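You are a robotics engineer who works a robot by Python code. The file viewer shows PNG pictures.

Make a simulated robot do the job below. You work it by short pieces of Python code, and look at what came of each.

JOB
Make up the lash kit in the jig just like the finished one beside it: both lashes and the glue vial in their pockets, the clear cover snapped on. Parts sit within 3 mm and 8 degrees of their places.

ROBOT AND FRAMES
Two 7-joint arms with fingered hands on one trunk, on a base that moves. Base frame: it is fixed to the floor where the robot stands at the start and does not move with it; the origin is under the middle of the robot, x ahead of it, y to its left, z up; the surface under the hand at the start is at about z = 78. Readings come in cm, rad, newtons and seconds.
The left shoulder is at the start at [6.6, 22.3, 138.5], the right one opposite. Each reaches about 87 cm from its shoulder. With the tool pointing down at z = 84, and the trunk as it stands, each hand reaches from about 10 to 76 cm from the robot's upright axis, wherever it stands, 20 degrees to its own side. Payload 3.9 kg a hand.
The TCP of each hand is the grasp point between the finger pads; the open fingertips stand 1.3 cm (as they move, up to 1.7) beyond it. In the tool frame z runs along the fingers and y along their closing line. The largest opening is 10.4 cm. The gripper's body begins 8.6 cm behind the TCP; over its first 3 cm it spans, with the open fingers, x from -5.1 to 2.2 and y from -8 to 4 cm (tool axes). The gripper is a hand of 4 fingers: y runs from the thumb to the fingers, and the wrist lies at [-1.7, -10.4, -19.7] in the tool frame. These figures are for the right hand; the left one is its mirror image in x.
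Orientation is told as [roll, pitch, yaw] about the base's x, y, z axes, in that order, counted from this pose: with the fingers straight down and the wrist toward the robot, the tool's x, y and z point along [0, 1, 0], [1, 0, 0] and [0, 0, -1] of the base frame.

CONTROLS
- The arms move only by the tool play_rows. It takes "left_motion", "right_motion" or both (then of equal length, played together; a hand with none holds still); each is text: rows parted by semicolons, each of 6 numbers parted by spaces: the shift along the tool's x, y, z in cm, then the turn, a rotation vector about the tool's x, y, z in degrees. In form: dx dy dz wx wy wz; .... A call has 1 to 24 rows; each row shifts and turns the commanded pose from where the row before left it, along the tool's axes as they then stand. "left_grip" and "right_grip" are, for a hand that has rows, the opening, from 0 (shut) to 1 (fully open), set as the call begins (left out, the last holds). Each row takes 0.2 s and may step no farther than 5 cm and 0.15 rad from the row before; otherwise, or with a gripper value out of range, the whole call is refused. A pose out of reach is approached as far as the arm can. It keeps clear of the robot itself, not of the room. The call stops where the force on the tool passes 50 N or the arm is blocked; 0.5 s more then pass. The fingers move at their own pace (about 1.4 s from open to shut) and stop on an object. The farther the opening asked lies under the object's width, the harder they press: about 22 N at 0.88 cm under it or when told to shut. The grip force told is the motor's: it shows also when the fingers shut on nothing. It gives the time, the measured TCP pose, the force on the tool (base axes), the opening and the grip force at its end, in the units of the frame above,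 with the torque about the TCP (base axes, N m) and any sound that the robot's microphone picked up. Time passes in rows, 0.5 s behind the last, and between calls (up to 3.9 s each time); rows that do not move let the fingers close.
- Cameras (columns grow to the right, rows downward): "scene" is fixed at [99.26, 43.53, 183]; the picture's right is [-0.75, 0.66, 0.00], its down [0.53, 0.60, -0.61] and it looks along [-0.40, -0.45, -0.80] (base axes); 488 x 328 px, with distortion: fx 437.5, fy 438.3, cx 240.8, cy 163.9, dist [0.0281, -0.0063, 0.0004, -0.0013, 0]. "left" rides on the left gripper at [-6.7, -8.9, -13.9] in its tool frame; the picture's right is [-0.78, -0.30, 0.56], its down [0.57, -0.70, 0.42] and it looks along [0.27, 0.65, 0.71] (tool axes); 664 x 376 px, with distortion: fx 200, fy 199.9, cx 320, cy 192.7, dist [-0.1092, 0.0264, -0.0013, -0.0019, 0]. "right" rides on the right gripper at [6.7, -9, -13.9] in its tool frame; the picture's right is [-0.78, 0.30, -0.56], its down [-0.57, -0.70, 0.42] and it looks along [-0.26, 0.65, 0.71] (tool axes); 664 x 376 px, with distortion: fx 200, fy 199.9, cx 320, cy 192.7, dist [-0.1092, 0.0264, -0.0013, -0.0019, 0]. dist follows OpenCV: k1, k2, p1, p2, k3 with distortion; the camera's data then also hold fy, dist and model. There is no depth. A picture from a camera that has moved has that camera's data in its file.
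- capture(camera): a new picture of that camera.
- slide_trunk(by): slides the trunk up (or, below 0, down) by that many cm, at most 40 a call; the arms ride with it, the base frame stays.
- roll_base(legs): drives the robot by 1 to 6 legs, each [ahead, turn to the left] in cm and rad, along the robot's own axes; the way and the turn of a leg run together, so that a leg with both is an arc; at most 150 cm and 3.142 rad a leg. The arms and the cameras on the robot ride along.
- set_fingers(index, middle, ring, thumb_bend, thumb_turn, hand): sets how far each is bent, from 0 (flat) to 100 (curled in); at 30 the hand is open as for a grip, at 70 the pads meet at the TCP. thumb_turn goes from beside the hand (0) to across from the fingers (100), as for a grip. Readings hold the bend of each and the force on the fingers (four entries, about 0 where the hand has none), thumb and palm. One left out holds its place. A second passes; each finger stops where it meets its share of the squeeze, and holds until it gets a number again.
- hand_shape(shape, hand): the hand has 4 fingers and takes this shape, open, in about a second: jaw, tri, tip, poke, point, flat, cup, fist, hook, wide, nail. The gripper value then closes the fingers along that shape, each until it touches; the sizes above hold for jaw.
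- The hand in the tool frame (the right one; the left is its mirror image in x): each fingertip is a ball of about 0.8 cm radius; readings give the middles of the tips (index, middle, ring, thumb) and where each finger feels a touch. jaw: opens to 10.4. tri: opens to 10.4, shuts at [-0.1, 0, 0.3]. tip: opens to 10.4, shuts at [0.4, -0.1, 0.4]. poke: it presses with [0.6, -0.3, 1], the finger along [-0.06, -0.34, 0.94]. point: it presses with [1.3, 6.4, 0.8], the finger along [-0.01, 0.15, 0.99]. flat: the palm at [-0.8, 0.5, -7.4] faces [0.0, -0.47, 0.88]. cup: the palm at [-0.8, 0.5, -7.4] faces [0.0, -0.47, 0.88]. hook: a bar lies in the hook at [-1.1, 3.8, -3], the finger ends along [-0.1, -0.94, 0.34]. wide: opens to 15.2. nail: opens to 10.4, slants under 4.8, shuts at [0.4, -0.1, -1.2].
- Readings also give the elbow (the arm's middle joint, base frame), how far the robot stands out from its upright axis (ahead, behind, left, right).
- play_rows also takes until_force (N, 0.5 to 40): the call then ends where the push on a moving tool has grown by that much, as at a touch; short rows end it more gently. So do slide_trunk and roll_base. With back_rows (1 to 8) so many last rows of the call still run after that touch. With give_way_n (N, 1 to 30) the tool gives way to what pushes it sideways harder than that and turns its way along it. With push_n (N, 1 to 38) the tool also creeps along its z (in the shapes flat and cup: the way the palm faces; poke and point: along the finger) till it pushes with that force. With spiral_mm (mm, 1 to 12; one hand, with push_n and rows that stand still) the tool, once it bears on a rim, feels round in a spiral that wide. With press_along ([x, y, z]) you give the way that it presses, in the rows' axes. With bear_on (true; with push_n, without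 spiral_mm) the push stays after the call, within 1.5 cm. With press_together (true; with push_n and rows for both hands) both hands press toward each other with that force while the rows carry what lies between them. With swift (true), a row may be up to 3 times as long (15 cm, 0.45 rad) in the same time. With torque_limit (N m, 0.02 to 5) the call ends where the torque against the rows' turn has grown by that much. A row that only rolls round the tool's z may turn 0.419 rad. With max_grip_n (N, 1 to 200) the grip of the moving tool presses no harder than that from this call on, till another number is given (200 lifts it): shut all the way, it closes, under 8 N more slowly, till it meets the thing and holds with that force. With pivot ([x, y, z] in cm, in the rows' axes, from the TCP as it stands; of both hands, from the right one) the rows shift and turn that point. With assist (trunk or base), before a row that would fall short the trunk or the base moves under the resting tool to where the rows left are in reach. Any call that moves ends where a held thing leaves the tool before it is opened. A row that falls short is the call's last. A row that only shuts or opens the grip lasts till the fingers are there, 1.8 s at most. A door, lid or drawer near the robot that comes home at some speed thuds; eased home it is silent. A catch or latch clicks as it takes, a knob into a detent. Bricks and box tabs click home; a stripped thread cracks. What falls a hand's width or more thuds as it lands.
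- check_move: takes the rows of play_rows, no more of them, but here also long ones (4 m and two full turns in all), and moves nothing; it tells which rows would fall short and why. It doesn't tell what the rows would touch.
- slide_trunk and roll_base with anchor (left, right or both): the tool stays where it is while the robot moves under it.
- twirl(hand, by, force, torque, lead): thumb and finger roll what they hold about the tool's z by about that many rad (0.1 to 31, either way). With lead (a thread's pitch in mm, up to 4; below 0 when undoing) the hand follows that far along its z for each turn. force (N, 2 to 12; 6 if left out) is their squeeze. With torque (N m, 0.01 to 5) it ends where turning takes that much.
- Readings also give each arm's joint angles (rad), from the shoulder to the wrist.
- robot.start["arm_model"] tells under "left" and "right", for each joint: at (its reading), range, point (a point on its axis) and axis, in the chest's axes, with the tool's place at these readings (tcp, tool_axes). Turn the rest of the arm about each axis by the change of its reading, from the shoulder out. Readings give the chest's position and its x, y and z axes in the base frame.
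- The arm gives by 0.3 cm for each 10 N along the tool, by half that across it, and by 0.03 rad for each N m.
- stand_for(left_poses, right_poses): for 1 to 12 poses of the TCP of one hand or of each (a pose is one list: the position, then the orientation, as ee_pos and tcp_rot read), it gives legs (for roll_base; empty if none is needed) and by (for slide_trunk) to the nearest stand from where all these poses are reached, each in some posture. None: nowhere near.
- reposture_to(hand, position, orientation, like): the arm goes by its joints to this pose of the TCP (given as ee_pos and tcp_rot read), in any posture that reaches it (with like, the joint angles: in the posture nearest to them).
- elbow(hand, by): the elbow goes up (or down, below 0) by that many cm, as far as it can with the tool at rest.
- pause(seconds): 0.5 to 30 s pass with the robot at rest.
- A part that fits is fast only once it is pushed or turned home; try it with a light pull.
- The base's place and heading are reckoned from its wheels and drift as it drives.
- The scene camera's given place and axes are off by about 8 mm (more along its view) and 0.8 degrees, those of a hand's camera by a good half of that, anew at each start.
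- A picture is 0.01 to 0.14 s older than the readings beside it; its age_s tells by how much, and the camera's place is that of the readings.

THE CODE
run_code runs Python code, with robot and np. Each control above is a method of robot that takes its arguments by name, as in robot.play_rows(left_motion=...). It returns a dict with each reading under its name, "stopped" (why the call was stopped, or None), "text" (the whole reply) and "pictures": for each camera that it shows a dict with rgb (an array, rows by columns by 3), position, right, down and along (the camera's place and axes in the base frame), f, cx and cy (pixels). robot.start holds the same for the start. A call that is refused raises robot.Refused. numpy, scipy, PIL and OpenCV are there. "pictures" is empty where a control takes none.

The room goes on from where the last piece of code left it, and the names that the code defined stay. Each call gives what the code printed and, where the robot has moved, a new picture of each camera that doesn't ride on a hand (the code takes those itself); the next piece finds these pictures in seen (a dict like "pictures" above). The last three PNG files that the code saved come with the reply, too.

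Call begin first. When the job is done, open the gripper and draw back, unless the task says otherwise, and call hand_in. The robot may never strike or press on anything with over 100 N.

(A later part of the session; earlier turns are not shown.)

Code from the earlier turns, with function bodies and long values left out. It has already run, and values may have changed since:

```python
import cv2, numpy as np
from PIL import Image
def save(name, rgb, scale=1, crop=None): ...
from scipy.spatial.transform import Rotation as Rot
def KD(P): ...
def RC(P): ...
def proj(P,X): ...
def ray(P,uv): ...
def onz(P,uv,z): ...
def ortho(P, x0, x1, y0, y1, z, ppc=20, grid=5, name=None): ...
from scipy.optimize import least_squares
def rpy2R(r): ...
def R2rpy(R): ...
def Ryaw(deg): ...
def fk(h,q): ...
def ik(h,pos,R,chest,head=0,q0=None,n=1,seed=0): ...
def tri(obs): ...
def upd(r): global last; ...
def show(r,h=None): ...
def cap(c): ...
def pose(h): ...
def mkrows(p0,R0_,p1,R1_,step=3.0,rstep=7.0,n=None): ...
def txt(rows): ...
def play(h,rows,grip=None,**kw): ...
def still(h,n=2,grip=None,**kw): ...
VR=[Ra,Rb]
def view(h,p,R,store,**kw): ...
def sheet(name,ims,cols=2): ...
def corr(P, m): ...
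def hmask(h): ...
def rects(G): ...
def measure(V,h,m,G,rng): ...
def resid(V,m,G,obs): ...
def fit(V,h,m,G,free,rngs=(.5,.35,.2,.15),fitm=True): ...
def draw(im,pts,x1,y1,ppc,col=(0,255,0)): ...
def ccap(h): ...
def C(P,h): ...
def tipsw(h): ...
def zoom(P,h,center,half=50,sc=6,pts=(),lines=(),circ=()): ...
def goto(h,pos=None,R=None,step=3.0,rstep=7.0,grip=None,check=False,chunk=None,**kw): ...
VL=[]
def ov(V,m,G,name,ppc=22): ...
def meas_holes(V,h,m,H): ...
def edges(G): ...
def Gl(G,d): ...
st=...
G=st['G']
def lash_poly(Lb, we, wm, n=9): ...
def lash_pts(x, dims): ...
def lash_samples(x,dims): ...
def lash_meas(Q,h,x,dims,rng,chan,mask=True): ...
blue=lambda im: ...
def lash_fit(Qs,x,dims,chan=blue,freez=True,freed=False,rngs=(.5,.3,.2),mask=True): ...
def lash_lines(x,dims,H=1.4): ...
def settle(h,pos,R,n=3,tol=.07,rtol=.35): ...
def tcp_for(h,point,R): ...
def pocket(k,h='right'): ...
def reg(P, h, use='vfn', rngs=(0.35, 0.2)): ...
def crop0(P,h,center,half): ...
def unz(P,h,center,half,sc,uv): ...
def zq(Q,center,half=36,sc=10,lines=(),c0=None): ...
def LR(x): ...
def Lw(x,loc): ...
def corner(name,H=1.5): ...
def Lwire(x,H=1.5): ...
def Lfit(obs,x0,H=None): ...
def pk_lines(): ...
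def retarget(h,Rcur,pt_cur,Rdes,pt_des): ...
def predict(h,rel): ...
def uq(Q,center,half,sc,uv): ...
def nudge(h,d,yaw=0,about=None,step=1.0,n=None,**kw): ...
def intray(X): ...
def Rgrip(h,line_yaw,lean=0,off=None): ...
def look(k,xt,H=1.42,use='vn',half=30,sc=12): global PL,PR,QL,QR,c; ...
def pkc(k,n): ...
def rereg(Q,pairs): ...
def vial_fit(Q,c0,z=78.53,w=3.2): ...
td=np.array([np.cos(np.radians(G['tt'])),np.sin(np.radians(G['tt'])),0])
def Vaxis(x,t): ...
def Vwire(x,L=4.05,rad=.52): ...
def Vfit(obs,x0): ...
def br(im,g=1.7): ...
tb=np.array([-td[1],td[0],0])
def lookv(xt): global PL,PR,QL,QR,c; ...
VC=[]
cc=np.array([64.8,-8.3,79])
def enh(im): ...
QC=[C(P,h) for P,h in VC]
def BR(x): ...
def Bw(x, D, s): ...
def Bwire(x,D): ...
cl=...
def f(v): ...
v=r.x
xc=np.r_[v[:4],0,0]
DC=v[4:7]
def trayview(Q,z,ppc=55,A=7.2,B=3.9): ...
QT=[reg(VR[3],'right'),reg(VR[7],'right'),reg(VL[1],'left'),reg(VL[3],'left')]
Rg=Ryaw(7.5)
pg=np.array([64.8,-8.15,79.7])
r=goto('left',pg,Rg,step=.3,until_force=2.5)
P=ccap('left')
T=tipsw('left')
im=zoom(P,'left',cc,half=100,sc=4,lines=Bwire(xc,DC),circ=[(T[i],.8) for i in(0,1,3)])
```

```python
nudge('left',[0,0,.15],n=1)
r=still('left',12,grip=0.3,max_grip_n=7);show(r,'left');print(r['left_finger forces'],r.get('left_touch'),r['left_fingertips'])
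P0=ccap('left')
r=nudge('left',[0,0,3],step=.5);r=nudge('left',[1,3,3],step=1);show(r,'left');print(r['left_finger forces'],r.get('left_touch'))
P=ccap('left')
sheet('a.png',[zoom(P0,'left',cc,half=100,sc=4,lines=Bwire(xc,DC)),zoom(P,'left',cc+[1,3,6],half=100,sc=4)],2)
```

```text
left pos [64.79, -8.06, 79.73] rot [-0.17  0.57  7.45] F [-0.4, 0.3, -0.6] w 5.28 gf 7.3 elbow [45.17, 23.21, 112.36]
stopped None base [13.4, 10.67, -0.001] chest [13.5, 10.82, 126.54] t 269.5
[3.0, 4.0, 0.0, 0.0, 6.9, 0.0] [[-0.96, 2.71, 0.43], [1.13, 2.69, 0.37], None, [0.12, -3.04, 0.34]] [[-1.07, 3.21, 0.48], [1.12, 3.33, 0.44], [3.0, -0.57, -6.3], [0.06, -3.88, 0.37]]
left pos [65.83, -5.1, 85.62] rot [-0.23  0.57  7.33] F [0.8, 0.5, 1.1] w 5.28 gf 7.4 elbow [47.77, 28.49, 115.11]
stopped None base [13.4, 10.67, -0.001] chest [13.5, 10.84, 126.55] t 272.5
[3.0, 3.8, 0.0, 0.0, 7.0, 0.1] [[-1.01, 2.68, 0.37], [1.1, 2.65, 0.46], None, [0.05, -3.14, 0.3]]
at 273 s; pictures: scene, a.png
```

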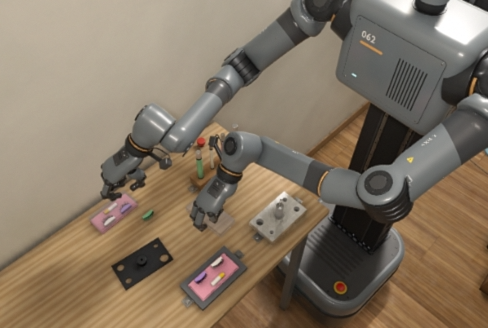

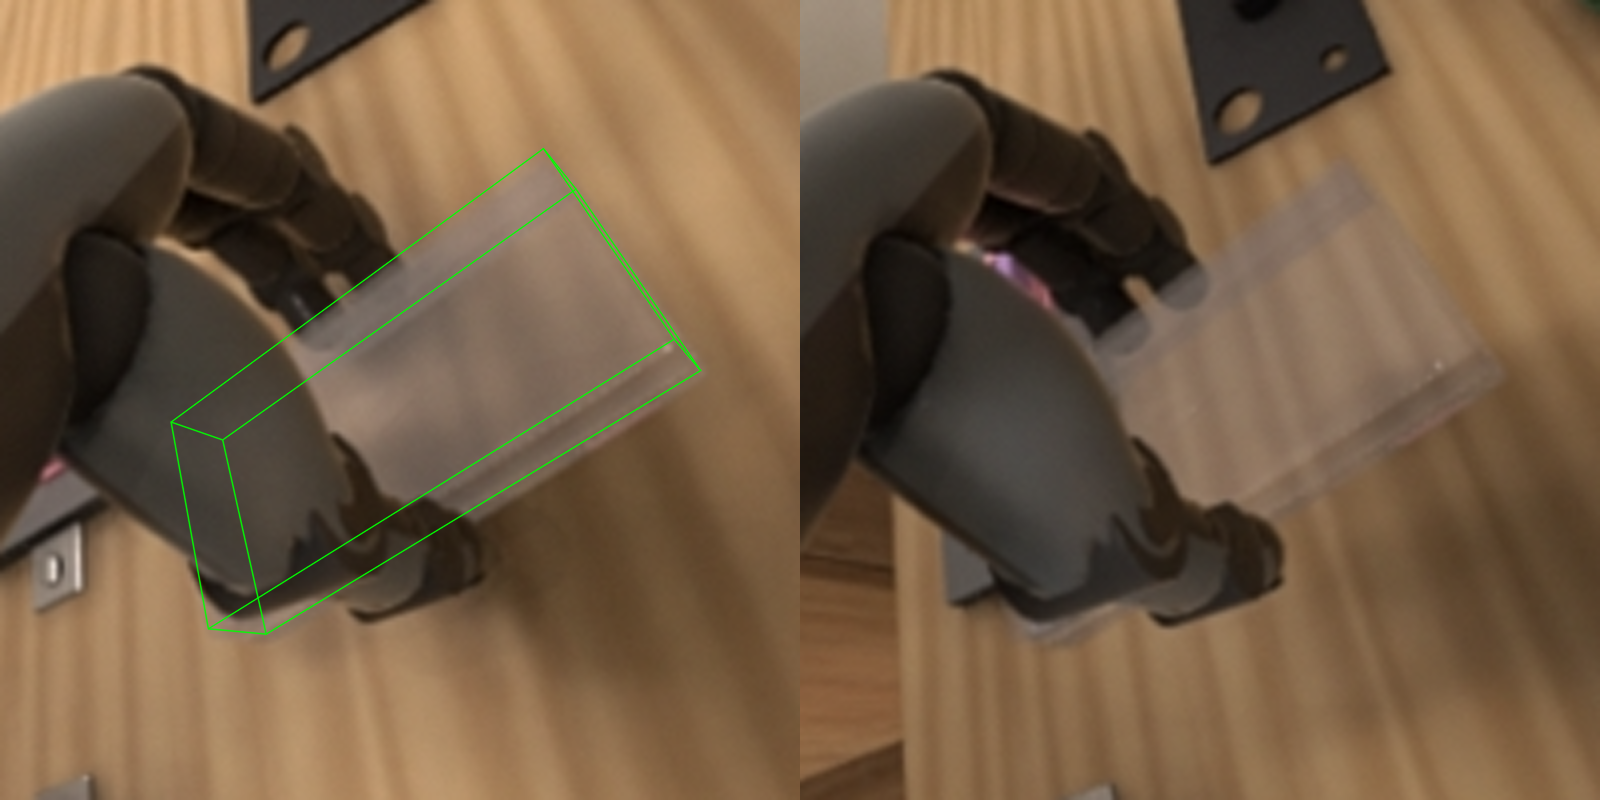

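```python
TC=np.array([G['tx'],G['ty'],G['tz']])-.05*td+.02*tb
r=goto('left',[70,2,87],-40,step=2,rstep=5)
Rp=Ryaw(G['tt']-90)
pp=TC+st['d']+[0,0,2.2+1.7]-Rp@np.array([0,-.2,0])
r=goto('left',pp+[0,0,2.5],Rp,step=2,rstep=5);r=goto('left',pp,Rp,step=1);show(r,'left');print(r['left_finger forces'])
r=goto('right',[80,-11,90],25,rstep=5);r=goto('right',[80,-8.5,83],40,step=2,rstep=5);show(r,'right')
PR=ccap('right');PL=ccap('left');QL=reg(PL,'left');QR=reg(PR,'right')
c=TC+[0,0,2]
sheet('a.png',[zq(Q,c,half=100,sc=4) for Q in(QL,QR)],2);sheet('b.png',[PL['rgb'],PR['rgb']])
```

```text
left pos [74.3, 6.06, 83.28] rot [ -0.17   0.06 -86.86] F [0.8, -0.4, 0.4] w 5.24 gf 7.2 elbow [50.12, 34.61, 118.86]
stopped None base [13.4, 10.67, -0.001] chest [13.55, 10.9, 126.69] t 278.5
[3.1, 3.5, 0.1, 0.0, 6.6, 0.0]
elbow lowered [35.49, -21.23, 103.65]
right pos [79.98, -8.73, 83.3] rot [-0.23 -0.06 39.65] F [-0.1, 0.4, 0.4] w 2.23 gf 0.1 elbow [38.27, -20.76, 105.03]
stopped None base [13.4, 10.67, -0.001] chest [13.51, 10.8, 126.55] t 284.3
reg left [-0.01 -0.1   0.  ] 6 0.31
reg right [ 0.14 -0.09 -0.01] 11 0.56
at 284 s; pictures: scene, a.png, b.png
```

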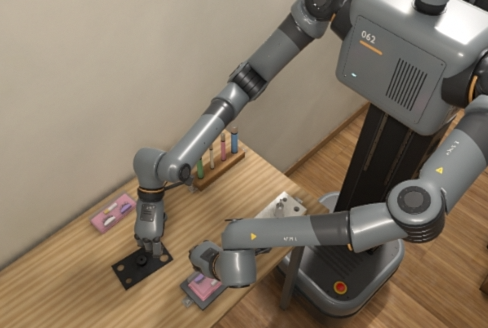

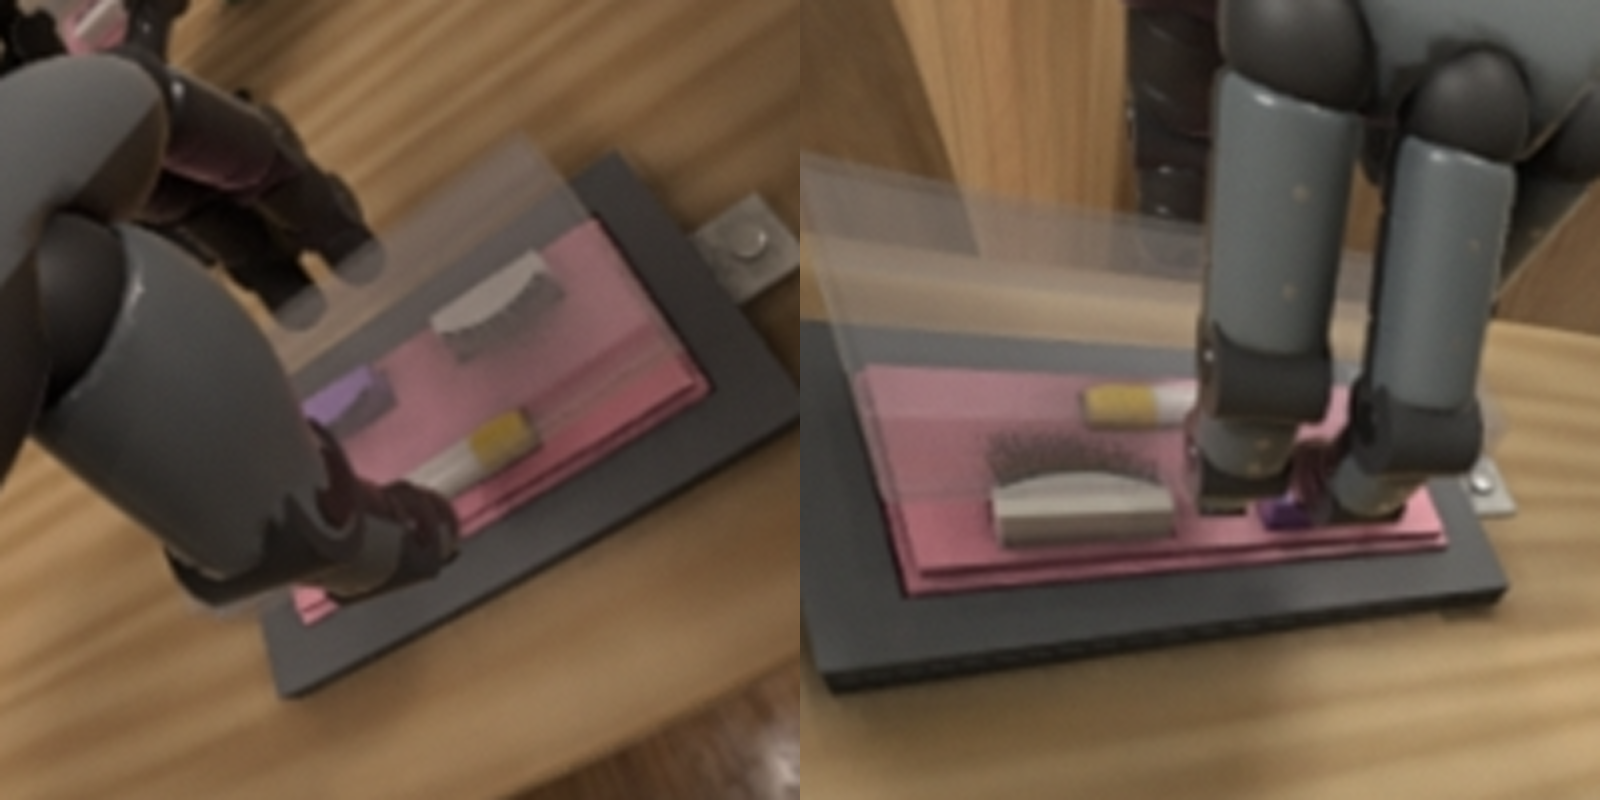

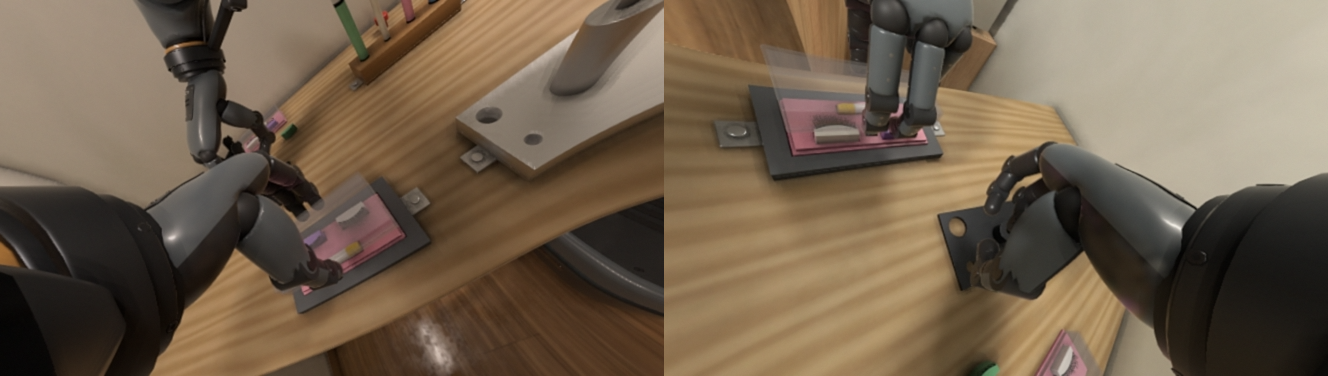

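```python
DC=np.array([12.35,5.72,2.0])
def Tw(a,b,z=0): return np.array([G['tx'],G['ty'],G['tz']+z])+a*td+b*tb
def trect(ha,hb,z): return np.array([Tw(-.055+s*ha,.02+t*hb,z) for s,t in[(1,1),(1,-1),(-1,-1),(-1,1),(1,1)]])
def tray_lines(): return [trect(5.98,2.6,0),trect(6.19,2.86,-.33)]
def crop(Q,box,sc,lines=(),e=True,cols=None):
    x0,y0,x1,y1=box
    im=cv2.resize(np.ascontiguousarray(Q['rgb'][y0:y1,x0:x1]),None,fx=sc,fy=sc,interpolation=cv2.INTER_CUBIC)
    if e:
        f=im.astype(float);g=cv2.GaussianBlur(f,(0,0),4*sc);im=np.clip(br(im,1.3)+(f-g)*1.6,0,255).astype(np.uint8)
    for k,Ls in enumerate(lines):
        cv2.polylines(im,[np.round(((proj(Q,np.array(Ls))-[x0,y0]+.5)*sc-.5)*16).astype(np.int32)],False,(0,255,0) if cols is None else cols[k],1,cv2.LINE_AA,4)
    return im
def uc(box,sc,uv): return (np.array(uv,float)+.5)/sc-.5+box[:2]
p,R=pose('left');xc=np.r_[p+R@[0,-.2,-.3]-st['d'],G['tt'],0,0];print(xc,TC)
bl=(270,165,440,320);brr=(90,35,290,185)
L_=Bwire(xc,DC)+tray_lines();cols=[(0,255,0)]*6+[(0,255,255)]*2
Image.fromarray(crop(QL,bl,8,L_,cols=cols)).save('a.png');Image.fromarray(crop(QR,brr,7,L_,cols=cols)).save('b.png')
```

```text
[74.22  6.37 83.94  2.82  0.    0.  ] [74.15  6.27 79.66]
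at 284 s; pictures: a.png, b.png
```

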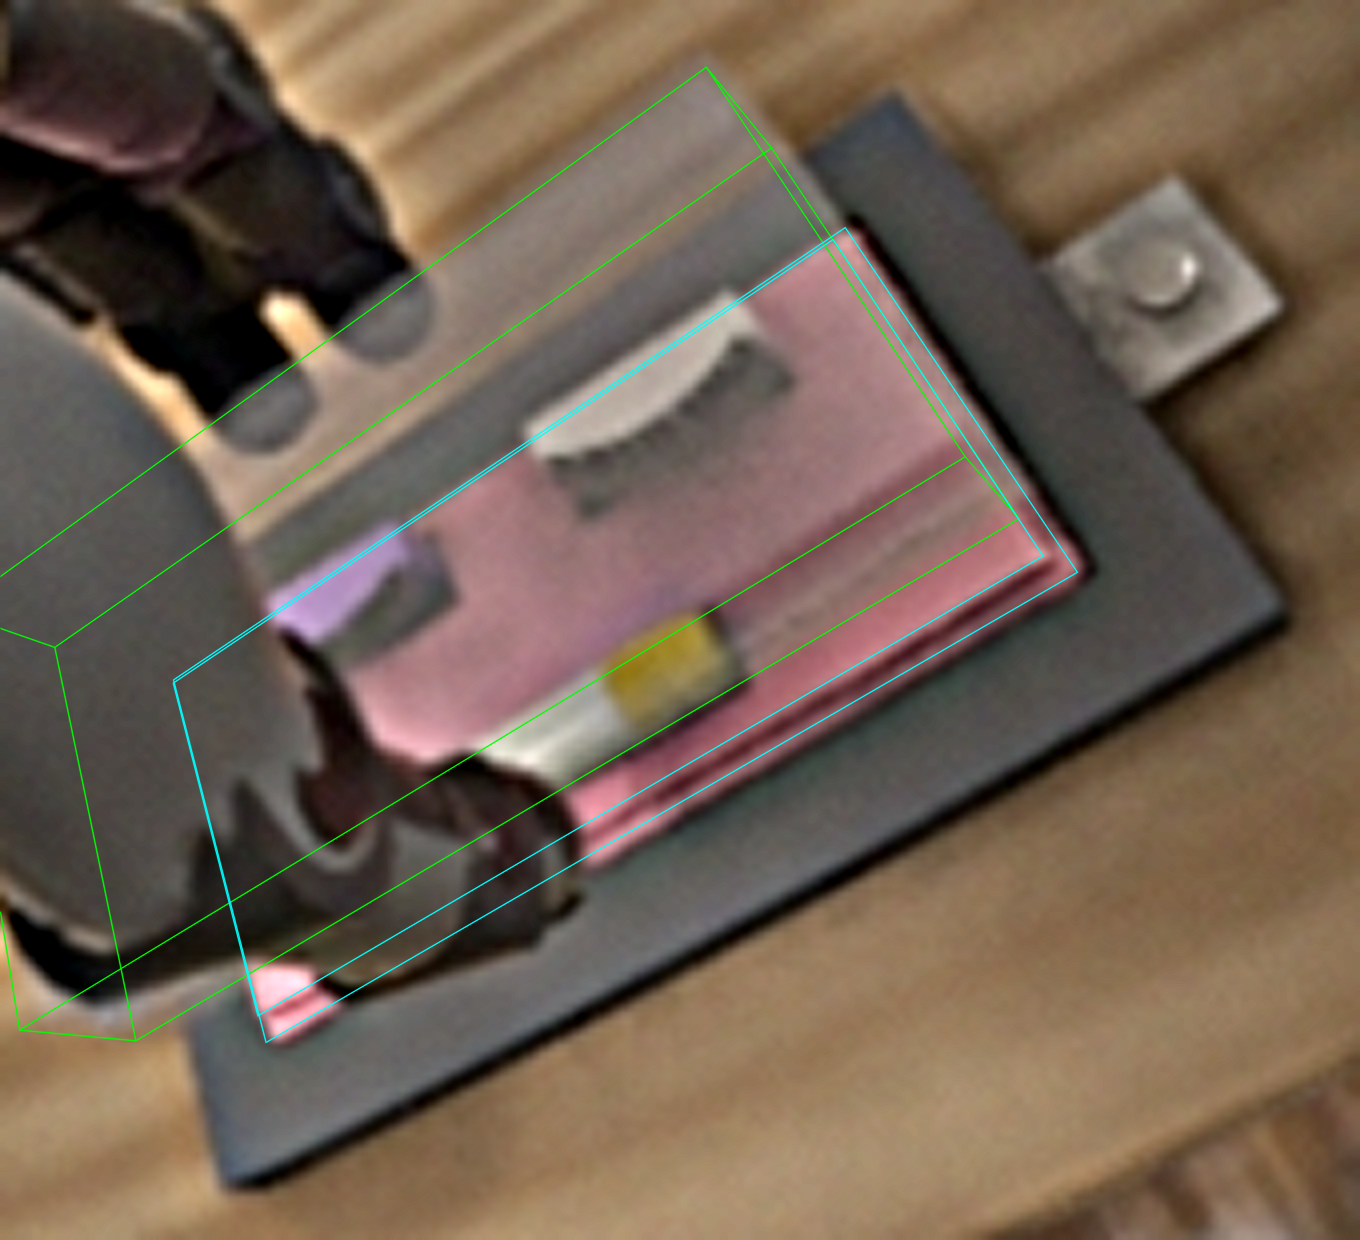

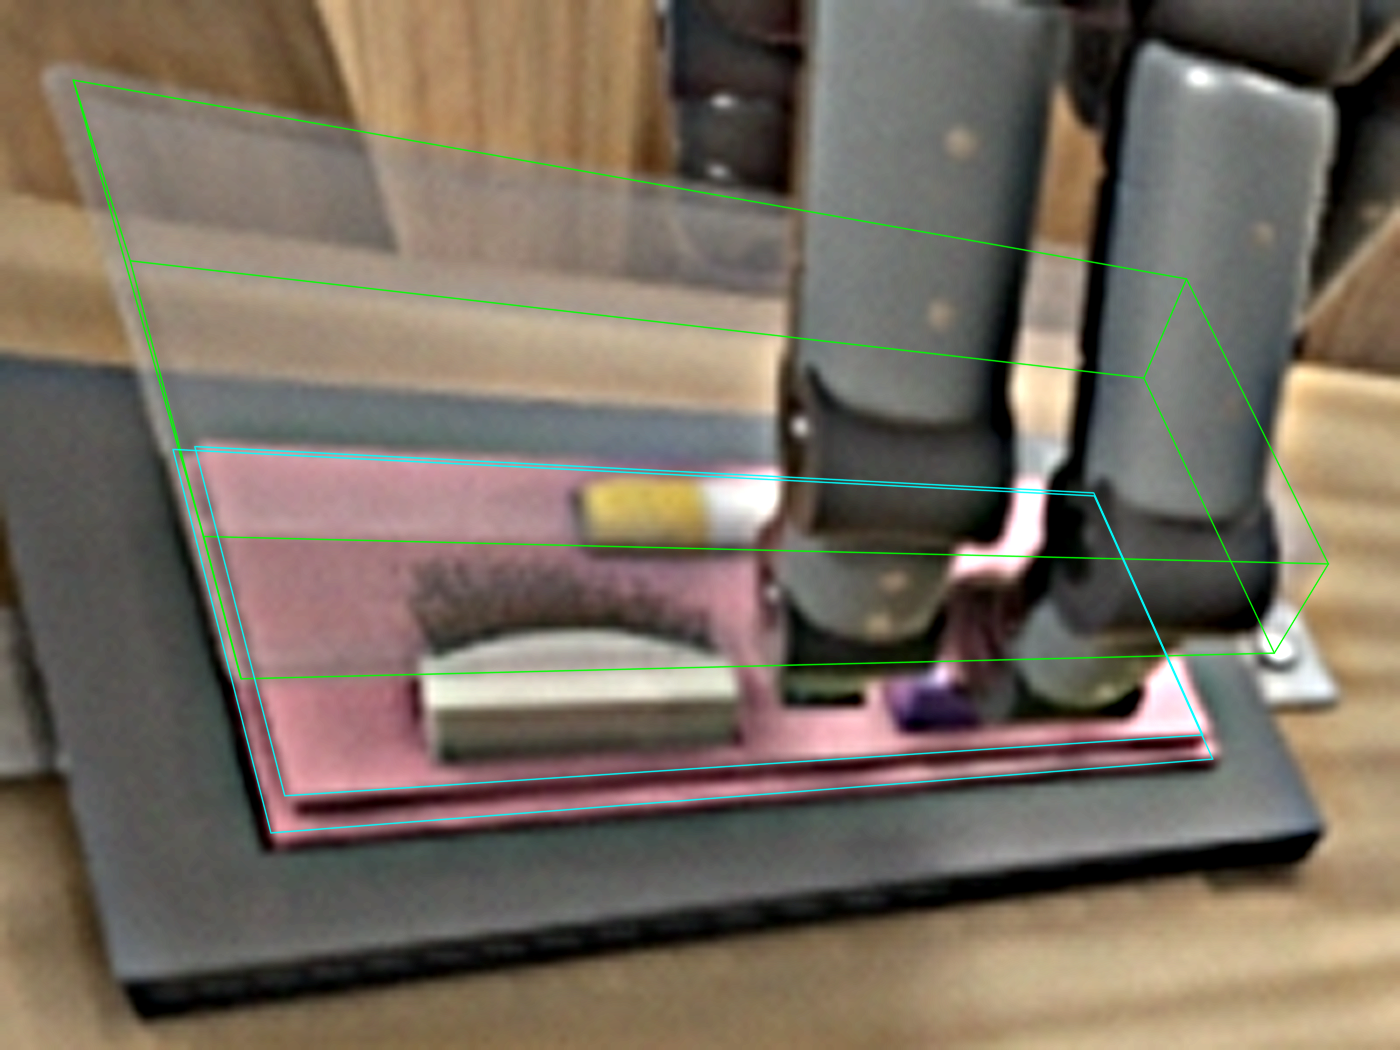

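```python
def tcorner(s,t,ledge=False): return Tw(-.055+s*(6.19 if ledge else 5.98),.02+t*(2.86 if ledge else 2.6),-.33 if ledge else 0)
def cfit(views,x0,sig_tilt=1.5):
    # views: (Q,box,sc,tray clicks,cover corner clicks,cover edge clicks)
    n=len(views)
    def cams(v): return [corr(V[0],np.r_[v[8+6*i:14+6*i]]) for i,V in enumerate(views)]
    def f(v):
        o=[];D=np.r_[v[6:8],2.0]
        for Q,(Q0,box,sc,tc,cc_,ec) in zip(cams(v),views):
            for k,uv in tc: o.append((proj(Q,tcorner(*k))-uc(box,sc,uv))/.5)
            for s,uv in cc_: o.append((proj(Q,Bw(v,D,s))-uc(box,sc,uv))/.6)
            for s1,s2,uv in ec:
                P=proj(Q,Bw(v,D,np.array(s1)+np.linspace(0,1,30)[:,None]*(np.array(s2)-np.array(s1))));u=uc(box,sc,uv);i=min(np.argmin(np.linalg.norm(P-u,axis=1)),28);d=P[i+1]-P[i];d/=np.linalg.norm(d);o.append([(u-P[i])@[d[1],-d[0]]/.5])
        o.append(v[8:]/np.tile([.15,.15,.1,.25,.25,.3],n));o.append(v[4:6]/sig_tilt);o.append((v[6:8]-DC[:2])/.06)
        return np.concatenate(o)
    r=least_squares(f,np.r_[x0,DC[:2],np.zeros(6*n)],loss='soft_l1');v=r.x;sd=np.sqrt(np.diag(np.linalg.inv(r.jac.T@r.jac)))
    D=np.r_[v[6:8],2.0];b=Bw(v,D,(0,0,1));print('pose',v[:8],'sd',sd[:6],'res',np.abs(r.fun).mean().round(2));print('bottom centre off (a,b,z)',intray(b)-[-.055,.02,0],'yaw off',round(v[3]-G['tt'],2))
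    return v[:6],D,cams(v)
vl=(QL,bl,8,[((-1,1),(1047,552)),((-1,1,1),(1083,578)),((1,1),(262,1015)),((1,1,1),(272,1045)),((-1,-1),(842,228))],[((-1,-1,0),(707,52)),((-1,1,0),(965,445)),((-1,1,1),(1020,510)),((1,1,1),(130,1042))],[((-1,-1,0),(1,-1,0),(425,268)),((-1,-1,0),(1,-1,0),(215,425)),((-1,1,1),(1,1,1),(760,668))])
vr=(QR,brr,7,[((-1,-1),(292,797)),((-1,-1,1),(275,838)),((1,-1),(1203,733)),((1,-1,1),(1217,762)),((-1,1),(197,440))],[((-1,1,0),(43,62)),((-1,-1,0),(190,523)),((-1,-1,1),(230,668)),((1,-1,0),(1335,560))],[((-1,1,0),(1,1,0),(780,203)),((-1,-1,1),(1,-1,1),(400,663))])
xc,D,Qs=cfit([vl,vr],xc)
L_=Bwire(xc,D)+tray_lines()
Image.fromarray(crop(Qs[0],bl,6,L_,cols=cols)).save('a.png');Image.fromarray(crop(Qs[1],brr,5,L_,cols=cols)).save('b.png')
```

```text
pose [74.19  6.36 84.08  2.84  0.3   0.42 12.44  5.67] sd [0.04 0.04 0.05 0.29 0.54 0.38] res 0.61
bottom centre off (a,b,z) [0.04 0.1  2.43] yaw off 0.02
at 284 s; pictures: a.png, b.png
```

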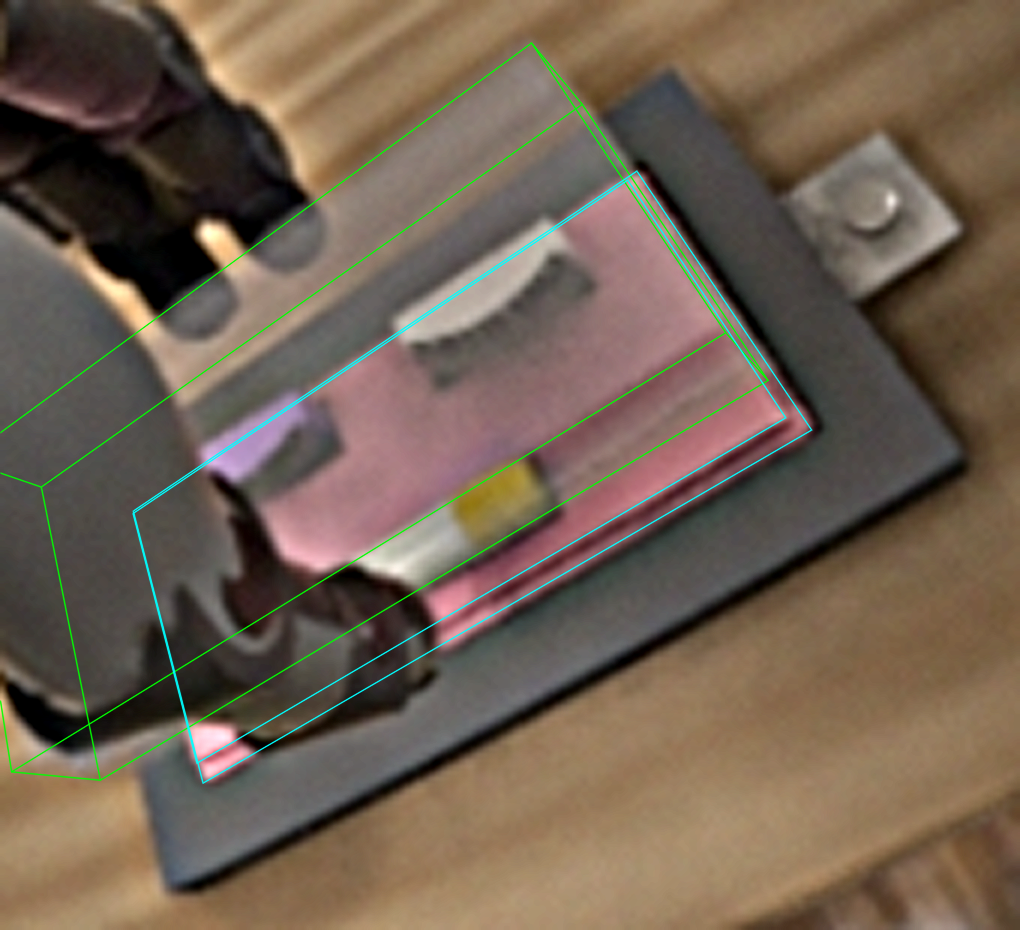

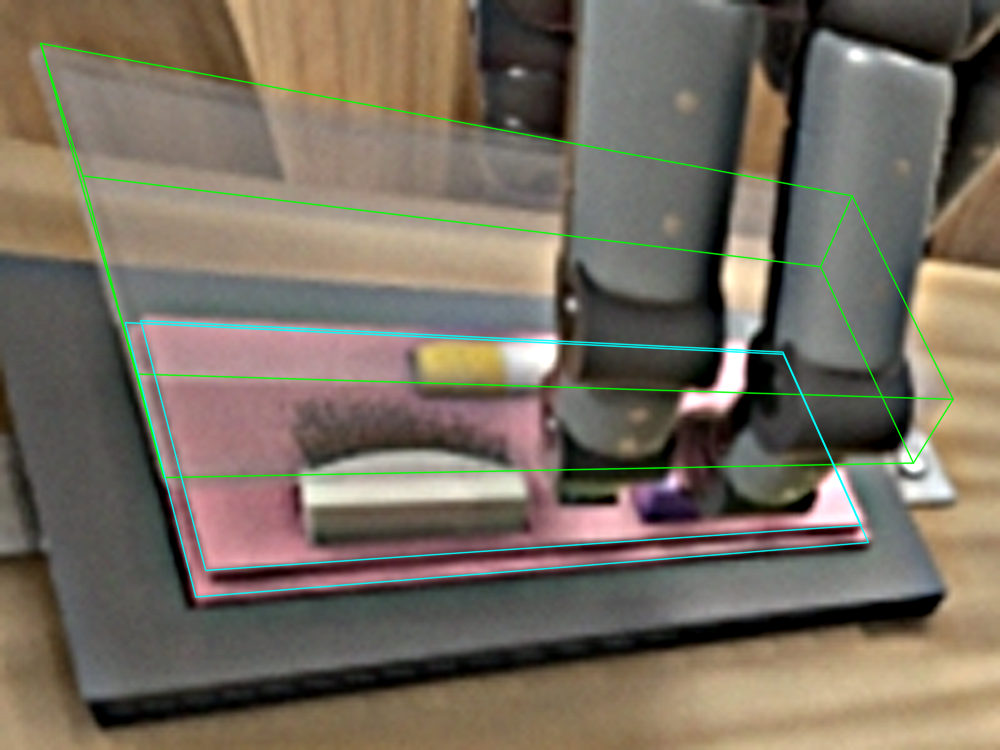

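```python
p0=pose('left')[0]
r=nudge('left',[-.02,-.08,-2.0],step=.25,until_force=2);show(r,'left');print(r['left_finger forces'],pose('left')[0]-p0)
PR=ccap('right');PL=ccap('left');QR=dict(Qs[1],rgb=PR['rgb']);QL=C(PL,'left');QL['position']=QL['position']-st['d']
xq=xc+np.r_[pose('left')[0]-p0,0,0,0]
bl=(265,160,435,315);brr=(95,55,285,175)
L_=Bwire(xq,D)+tray_lines()
Image.fromarray(crop(QL,bl,8,L_,cols=cols)).save('a.png');Image.fromarray(crop(QR,brr,8,L_,cols=cols)).save('b.png')
sheet('c.png',[crop(QL,bl,4),crop(QR,brr,4)],2)
```

```text
left pos [74.52, 5.93, 81.41] rot [ -0.17   0.06 -86.86] F [0.7, 0.6, -0.1] w 5.24 gf 7.5 elbow [49.51, 33.32, 117.72]
stopped None base [13.4, 10.67, -0.001] chest [13.54, 10.79, 126.55] t 286.6
[2.6, 4.1, 0.0, 0.1, 6.7, 0.0] [ 0.21 -0.18 -2.04]
at 287 s; pictures: scene, a.png, b.png, c.png
```

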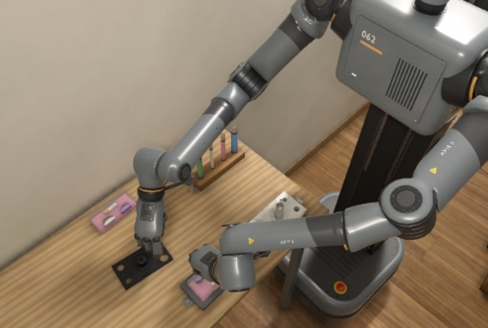

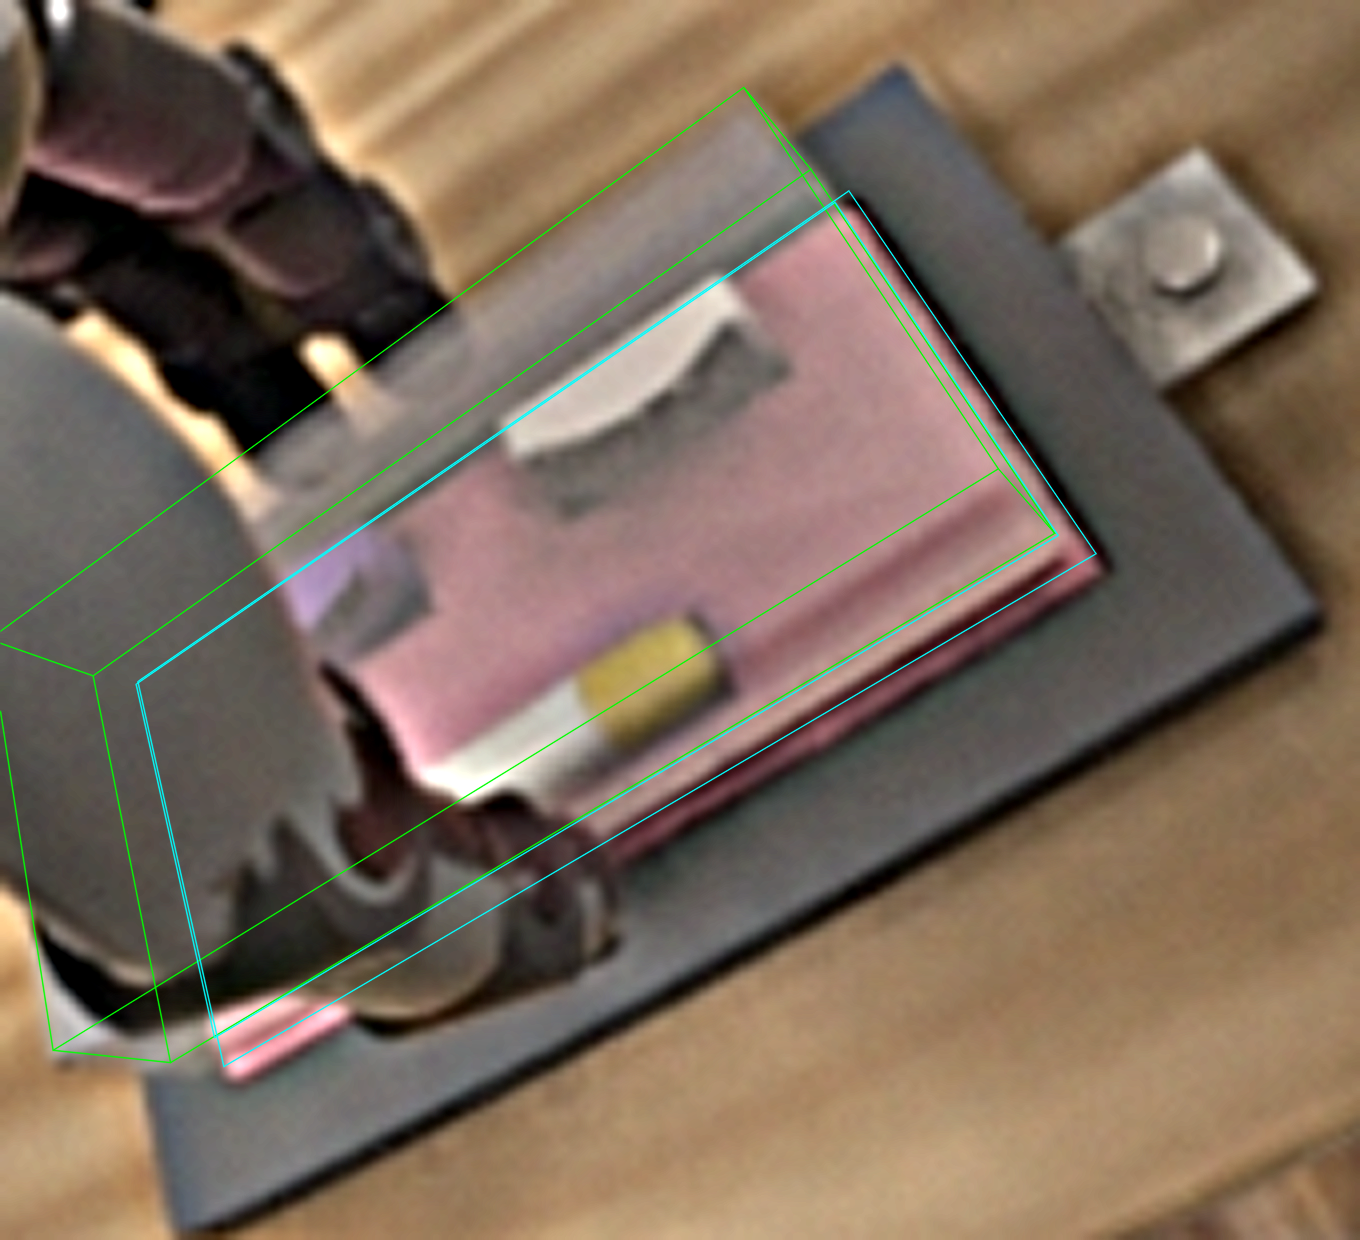

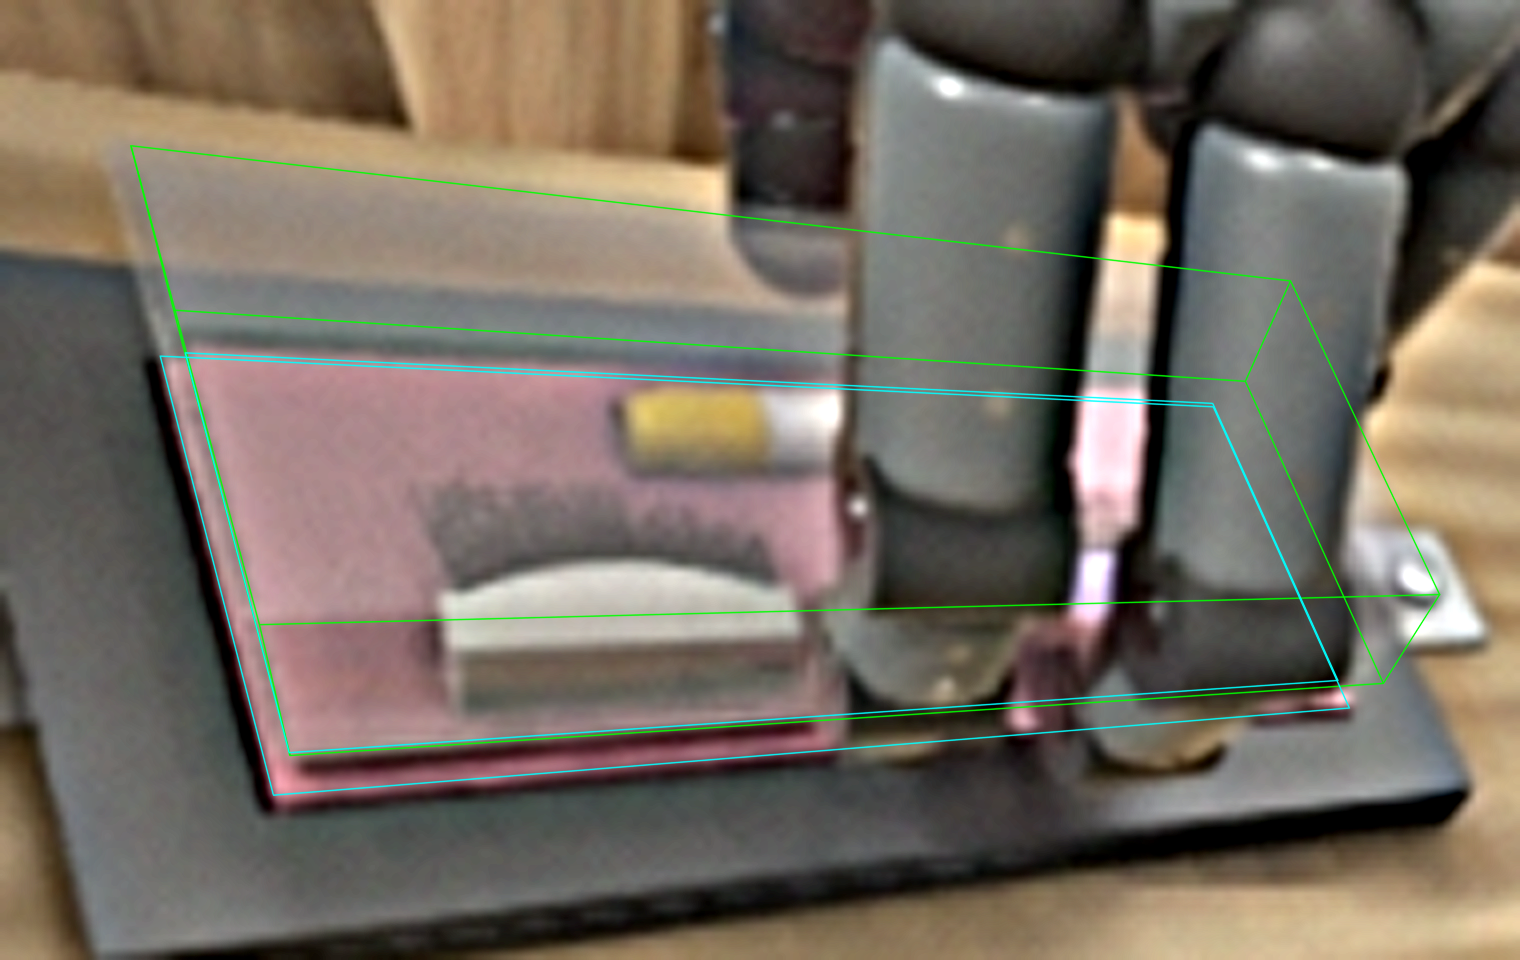

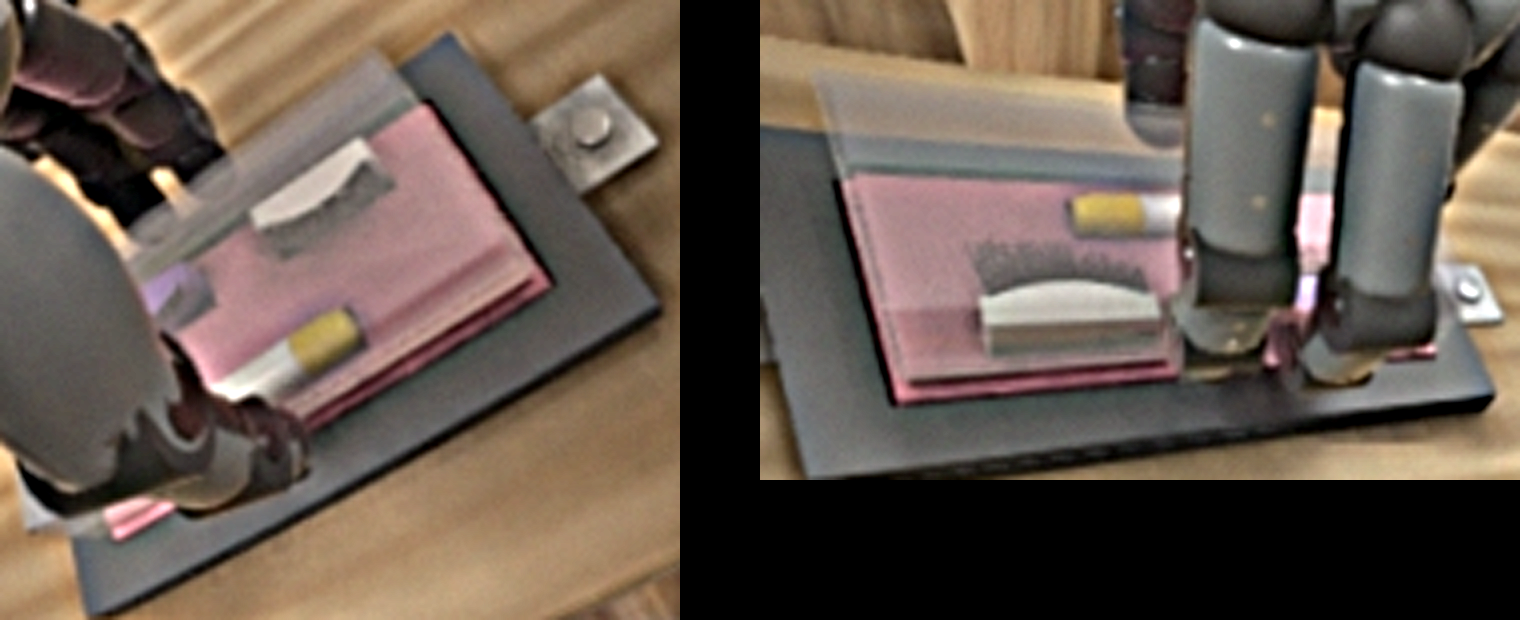

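```python
vl=(QL,bl,8,[((-1,1),(1063,555)),((-1,1,1),(1103,572)),((1,1),(222,1048)),((1,1,1),(232,1082)),((-1,-1),(842,205))],[((-1,-1,0),(749,95)),((-1,1,0),(1005,485)),((-1,1,1),(1060,548)),((1,1,1),(172,1080)),((1,1,0),(57,1066))],[((-1,-1,0),(1,-1,0),(465,308)),((-1,-1,0),(1,-1,0),(255,465)),((-1,1,1),(1,1,1),(800,708))])
vr=(QR,brr,8,[((-1,-1),(298,757)),((-1,-1,1),(277,802)),((1,-1,1),(1350,710)),((-1,1),(188,348))],[((-1,1,0),(103,140)),((-1,-1,0),(243,618)),((-1,-1,1),(272,755))],[((-1,1,0),(1,1,0),(730,212)),((-1,1,0),(1,1,0),(840,226)),((-1,-1,0),(1,-1,0),(400,622))])
xc,D,Qs=cfit([vl,vr],xq,sig_tilt=.8)
```

```text
pose [74.31  6.19 82.15  2.85  0.33  0.33 12.45  5.67] sd [0.05 0.04 0.05 0.3  0.54 0.44] res 0.62
bottom centre off (a,b,z) [ 0.15 -0.07  0.49] yaw off 0.02
at 287 s; pictures: none, as the robot has not moved
```

```python
p0=pose('left')[0]
r=nudge('left',[-.11,.05,-.15],n=2);print(pose('left')[0]-p0)
r=nudge('left',[0,0,-1.0],step=.07,until_force=3);show(r,'left');print(r['left_finger forces'],pose('left')[0]-p0);print([l for l in r['text'].split('\n') if 'sound' in l or 'click' in l])
PR=ccap('right');PL=ccap('left');QR=dict(Qs[1],rgb=PR['rgb']);QL=C(PL,'left');QL['position']=QL['position']-st['d']
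xs=np.r_[TC+[0,0,2-.33],G['tt'],0,0]
L_=Bwire(xs,D)+tray_lines()
Image.fromarray(crop(QL,bl,7,L_,cols=cols)).save('a.png');Image.fromarray(crop(QR,brr,8,L_,cols=cols)).save('b.png')
sheet('c.png',[crop(QL,bl,4),crop(QR,brr,4)],2)
```

```text
[-0.22  0.12 -0.2 ]
STOPPED stopped in row 12 (left hand): the force on the tool changed by as much as was asked; the commanded pose now lies on the row's line, as far along as the tool got
left pos [74.32, 5.93, 80.67] rot [ -0.17   0.11 -86.97] F [0.7, -0.7, 1.4] w 5.3 gf 6.7 elbow [49.36, 33.17, 117.08]
stopped stopped in row 12 (left hand): the force on the tool changed by as much as was asked; the commanded pose now lies on the row's line, as far along as the tool got base [13.4, 10.67, -0.001] chest [13.5, 10.8, 126.55] t 290.3
[3.1, 4.0, 0.0, 0.0, 7.0, 0.0] [-0.2   0.   -0.74]
[]
at 290 s; pictures: scene, a.png, b.png, c.png
```

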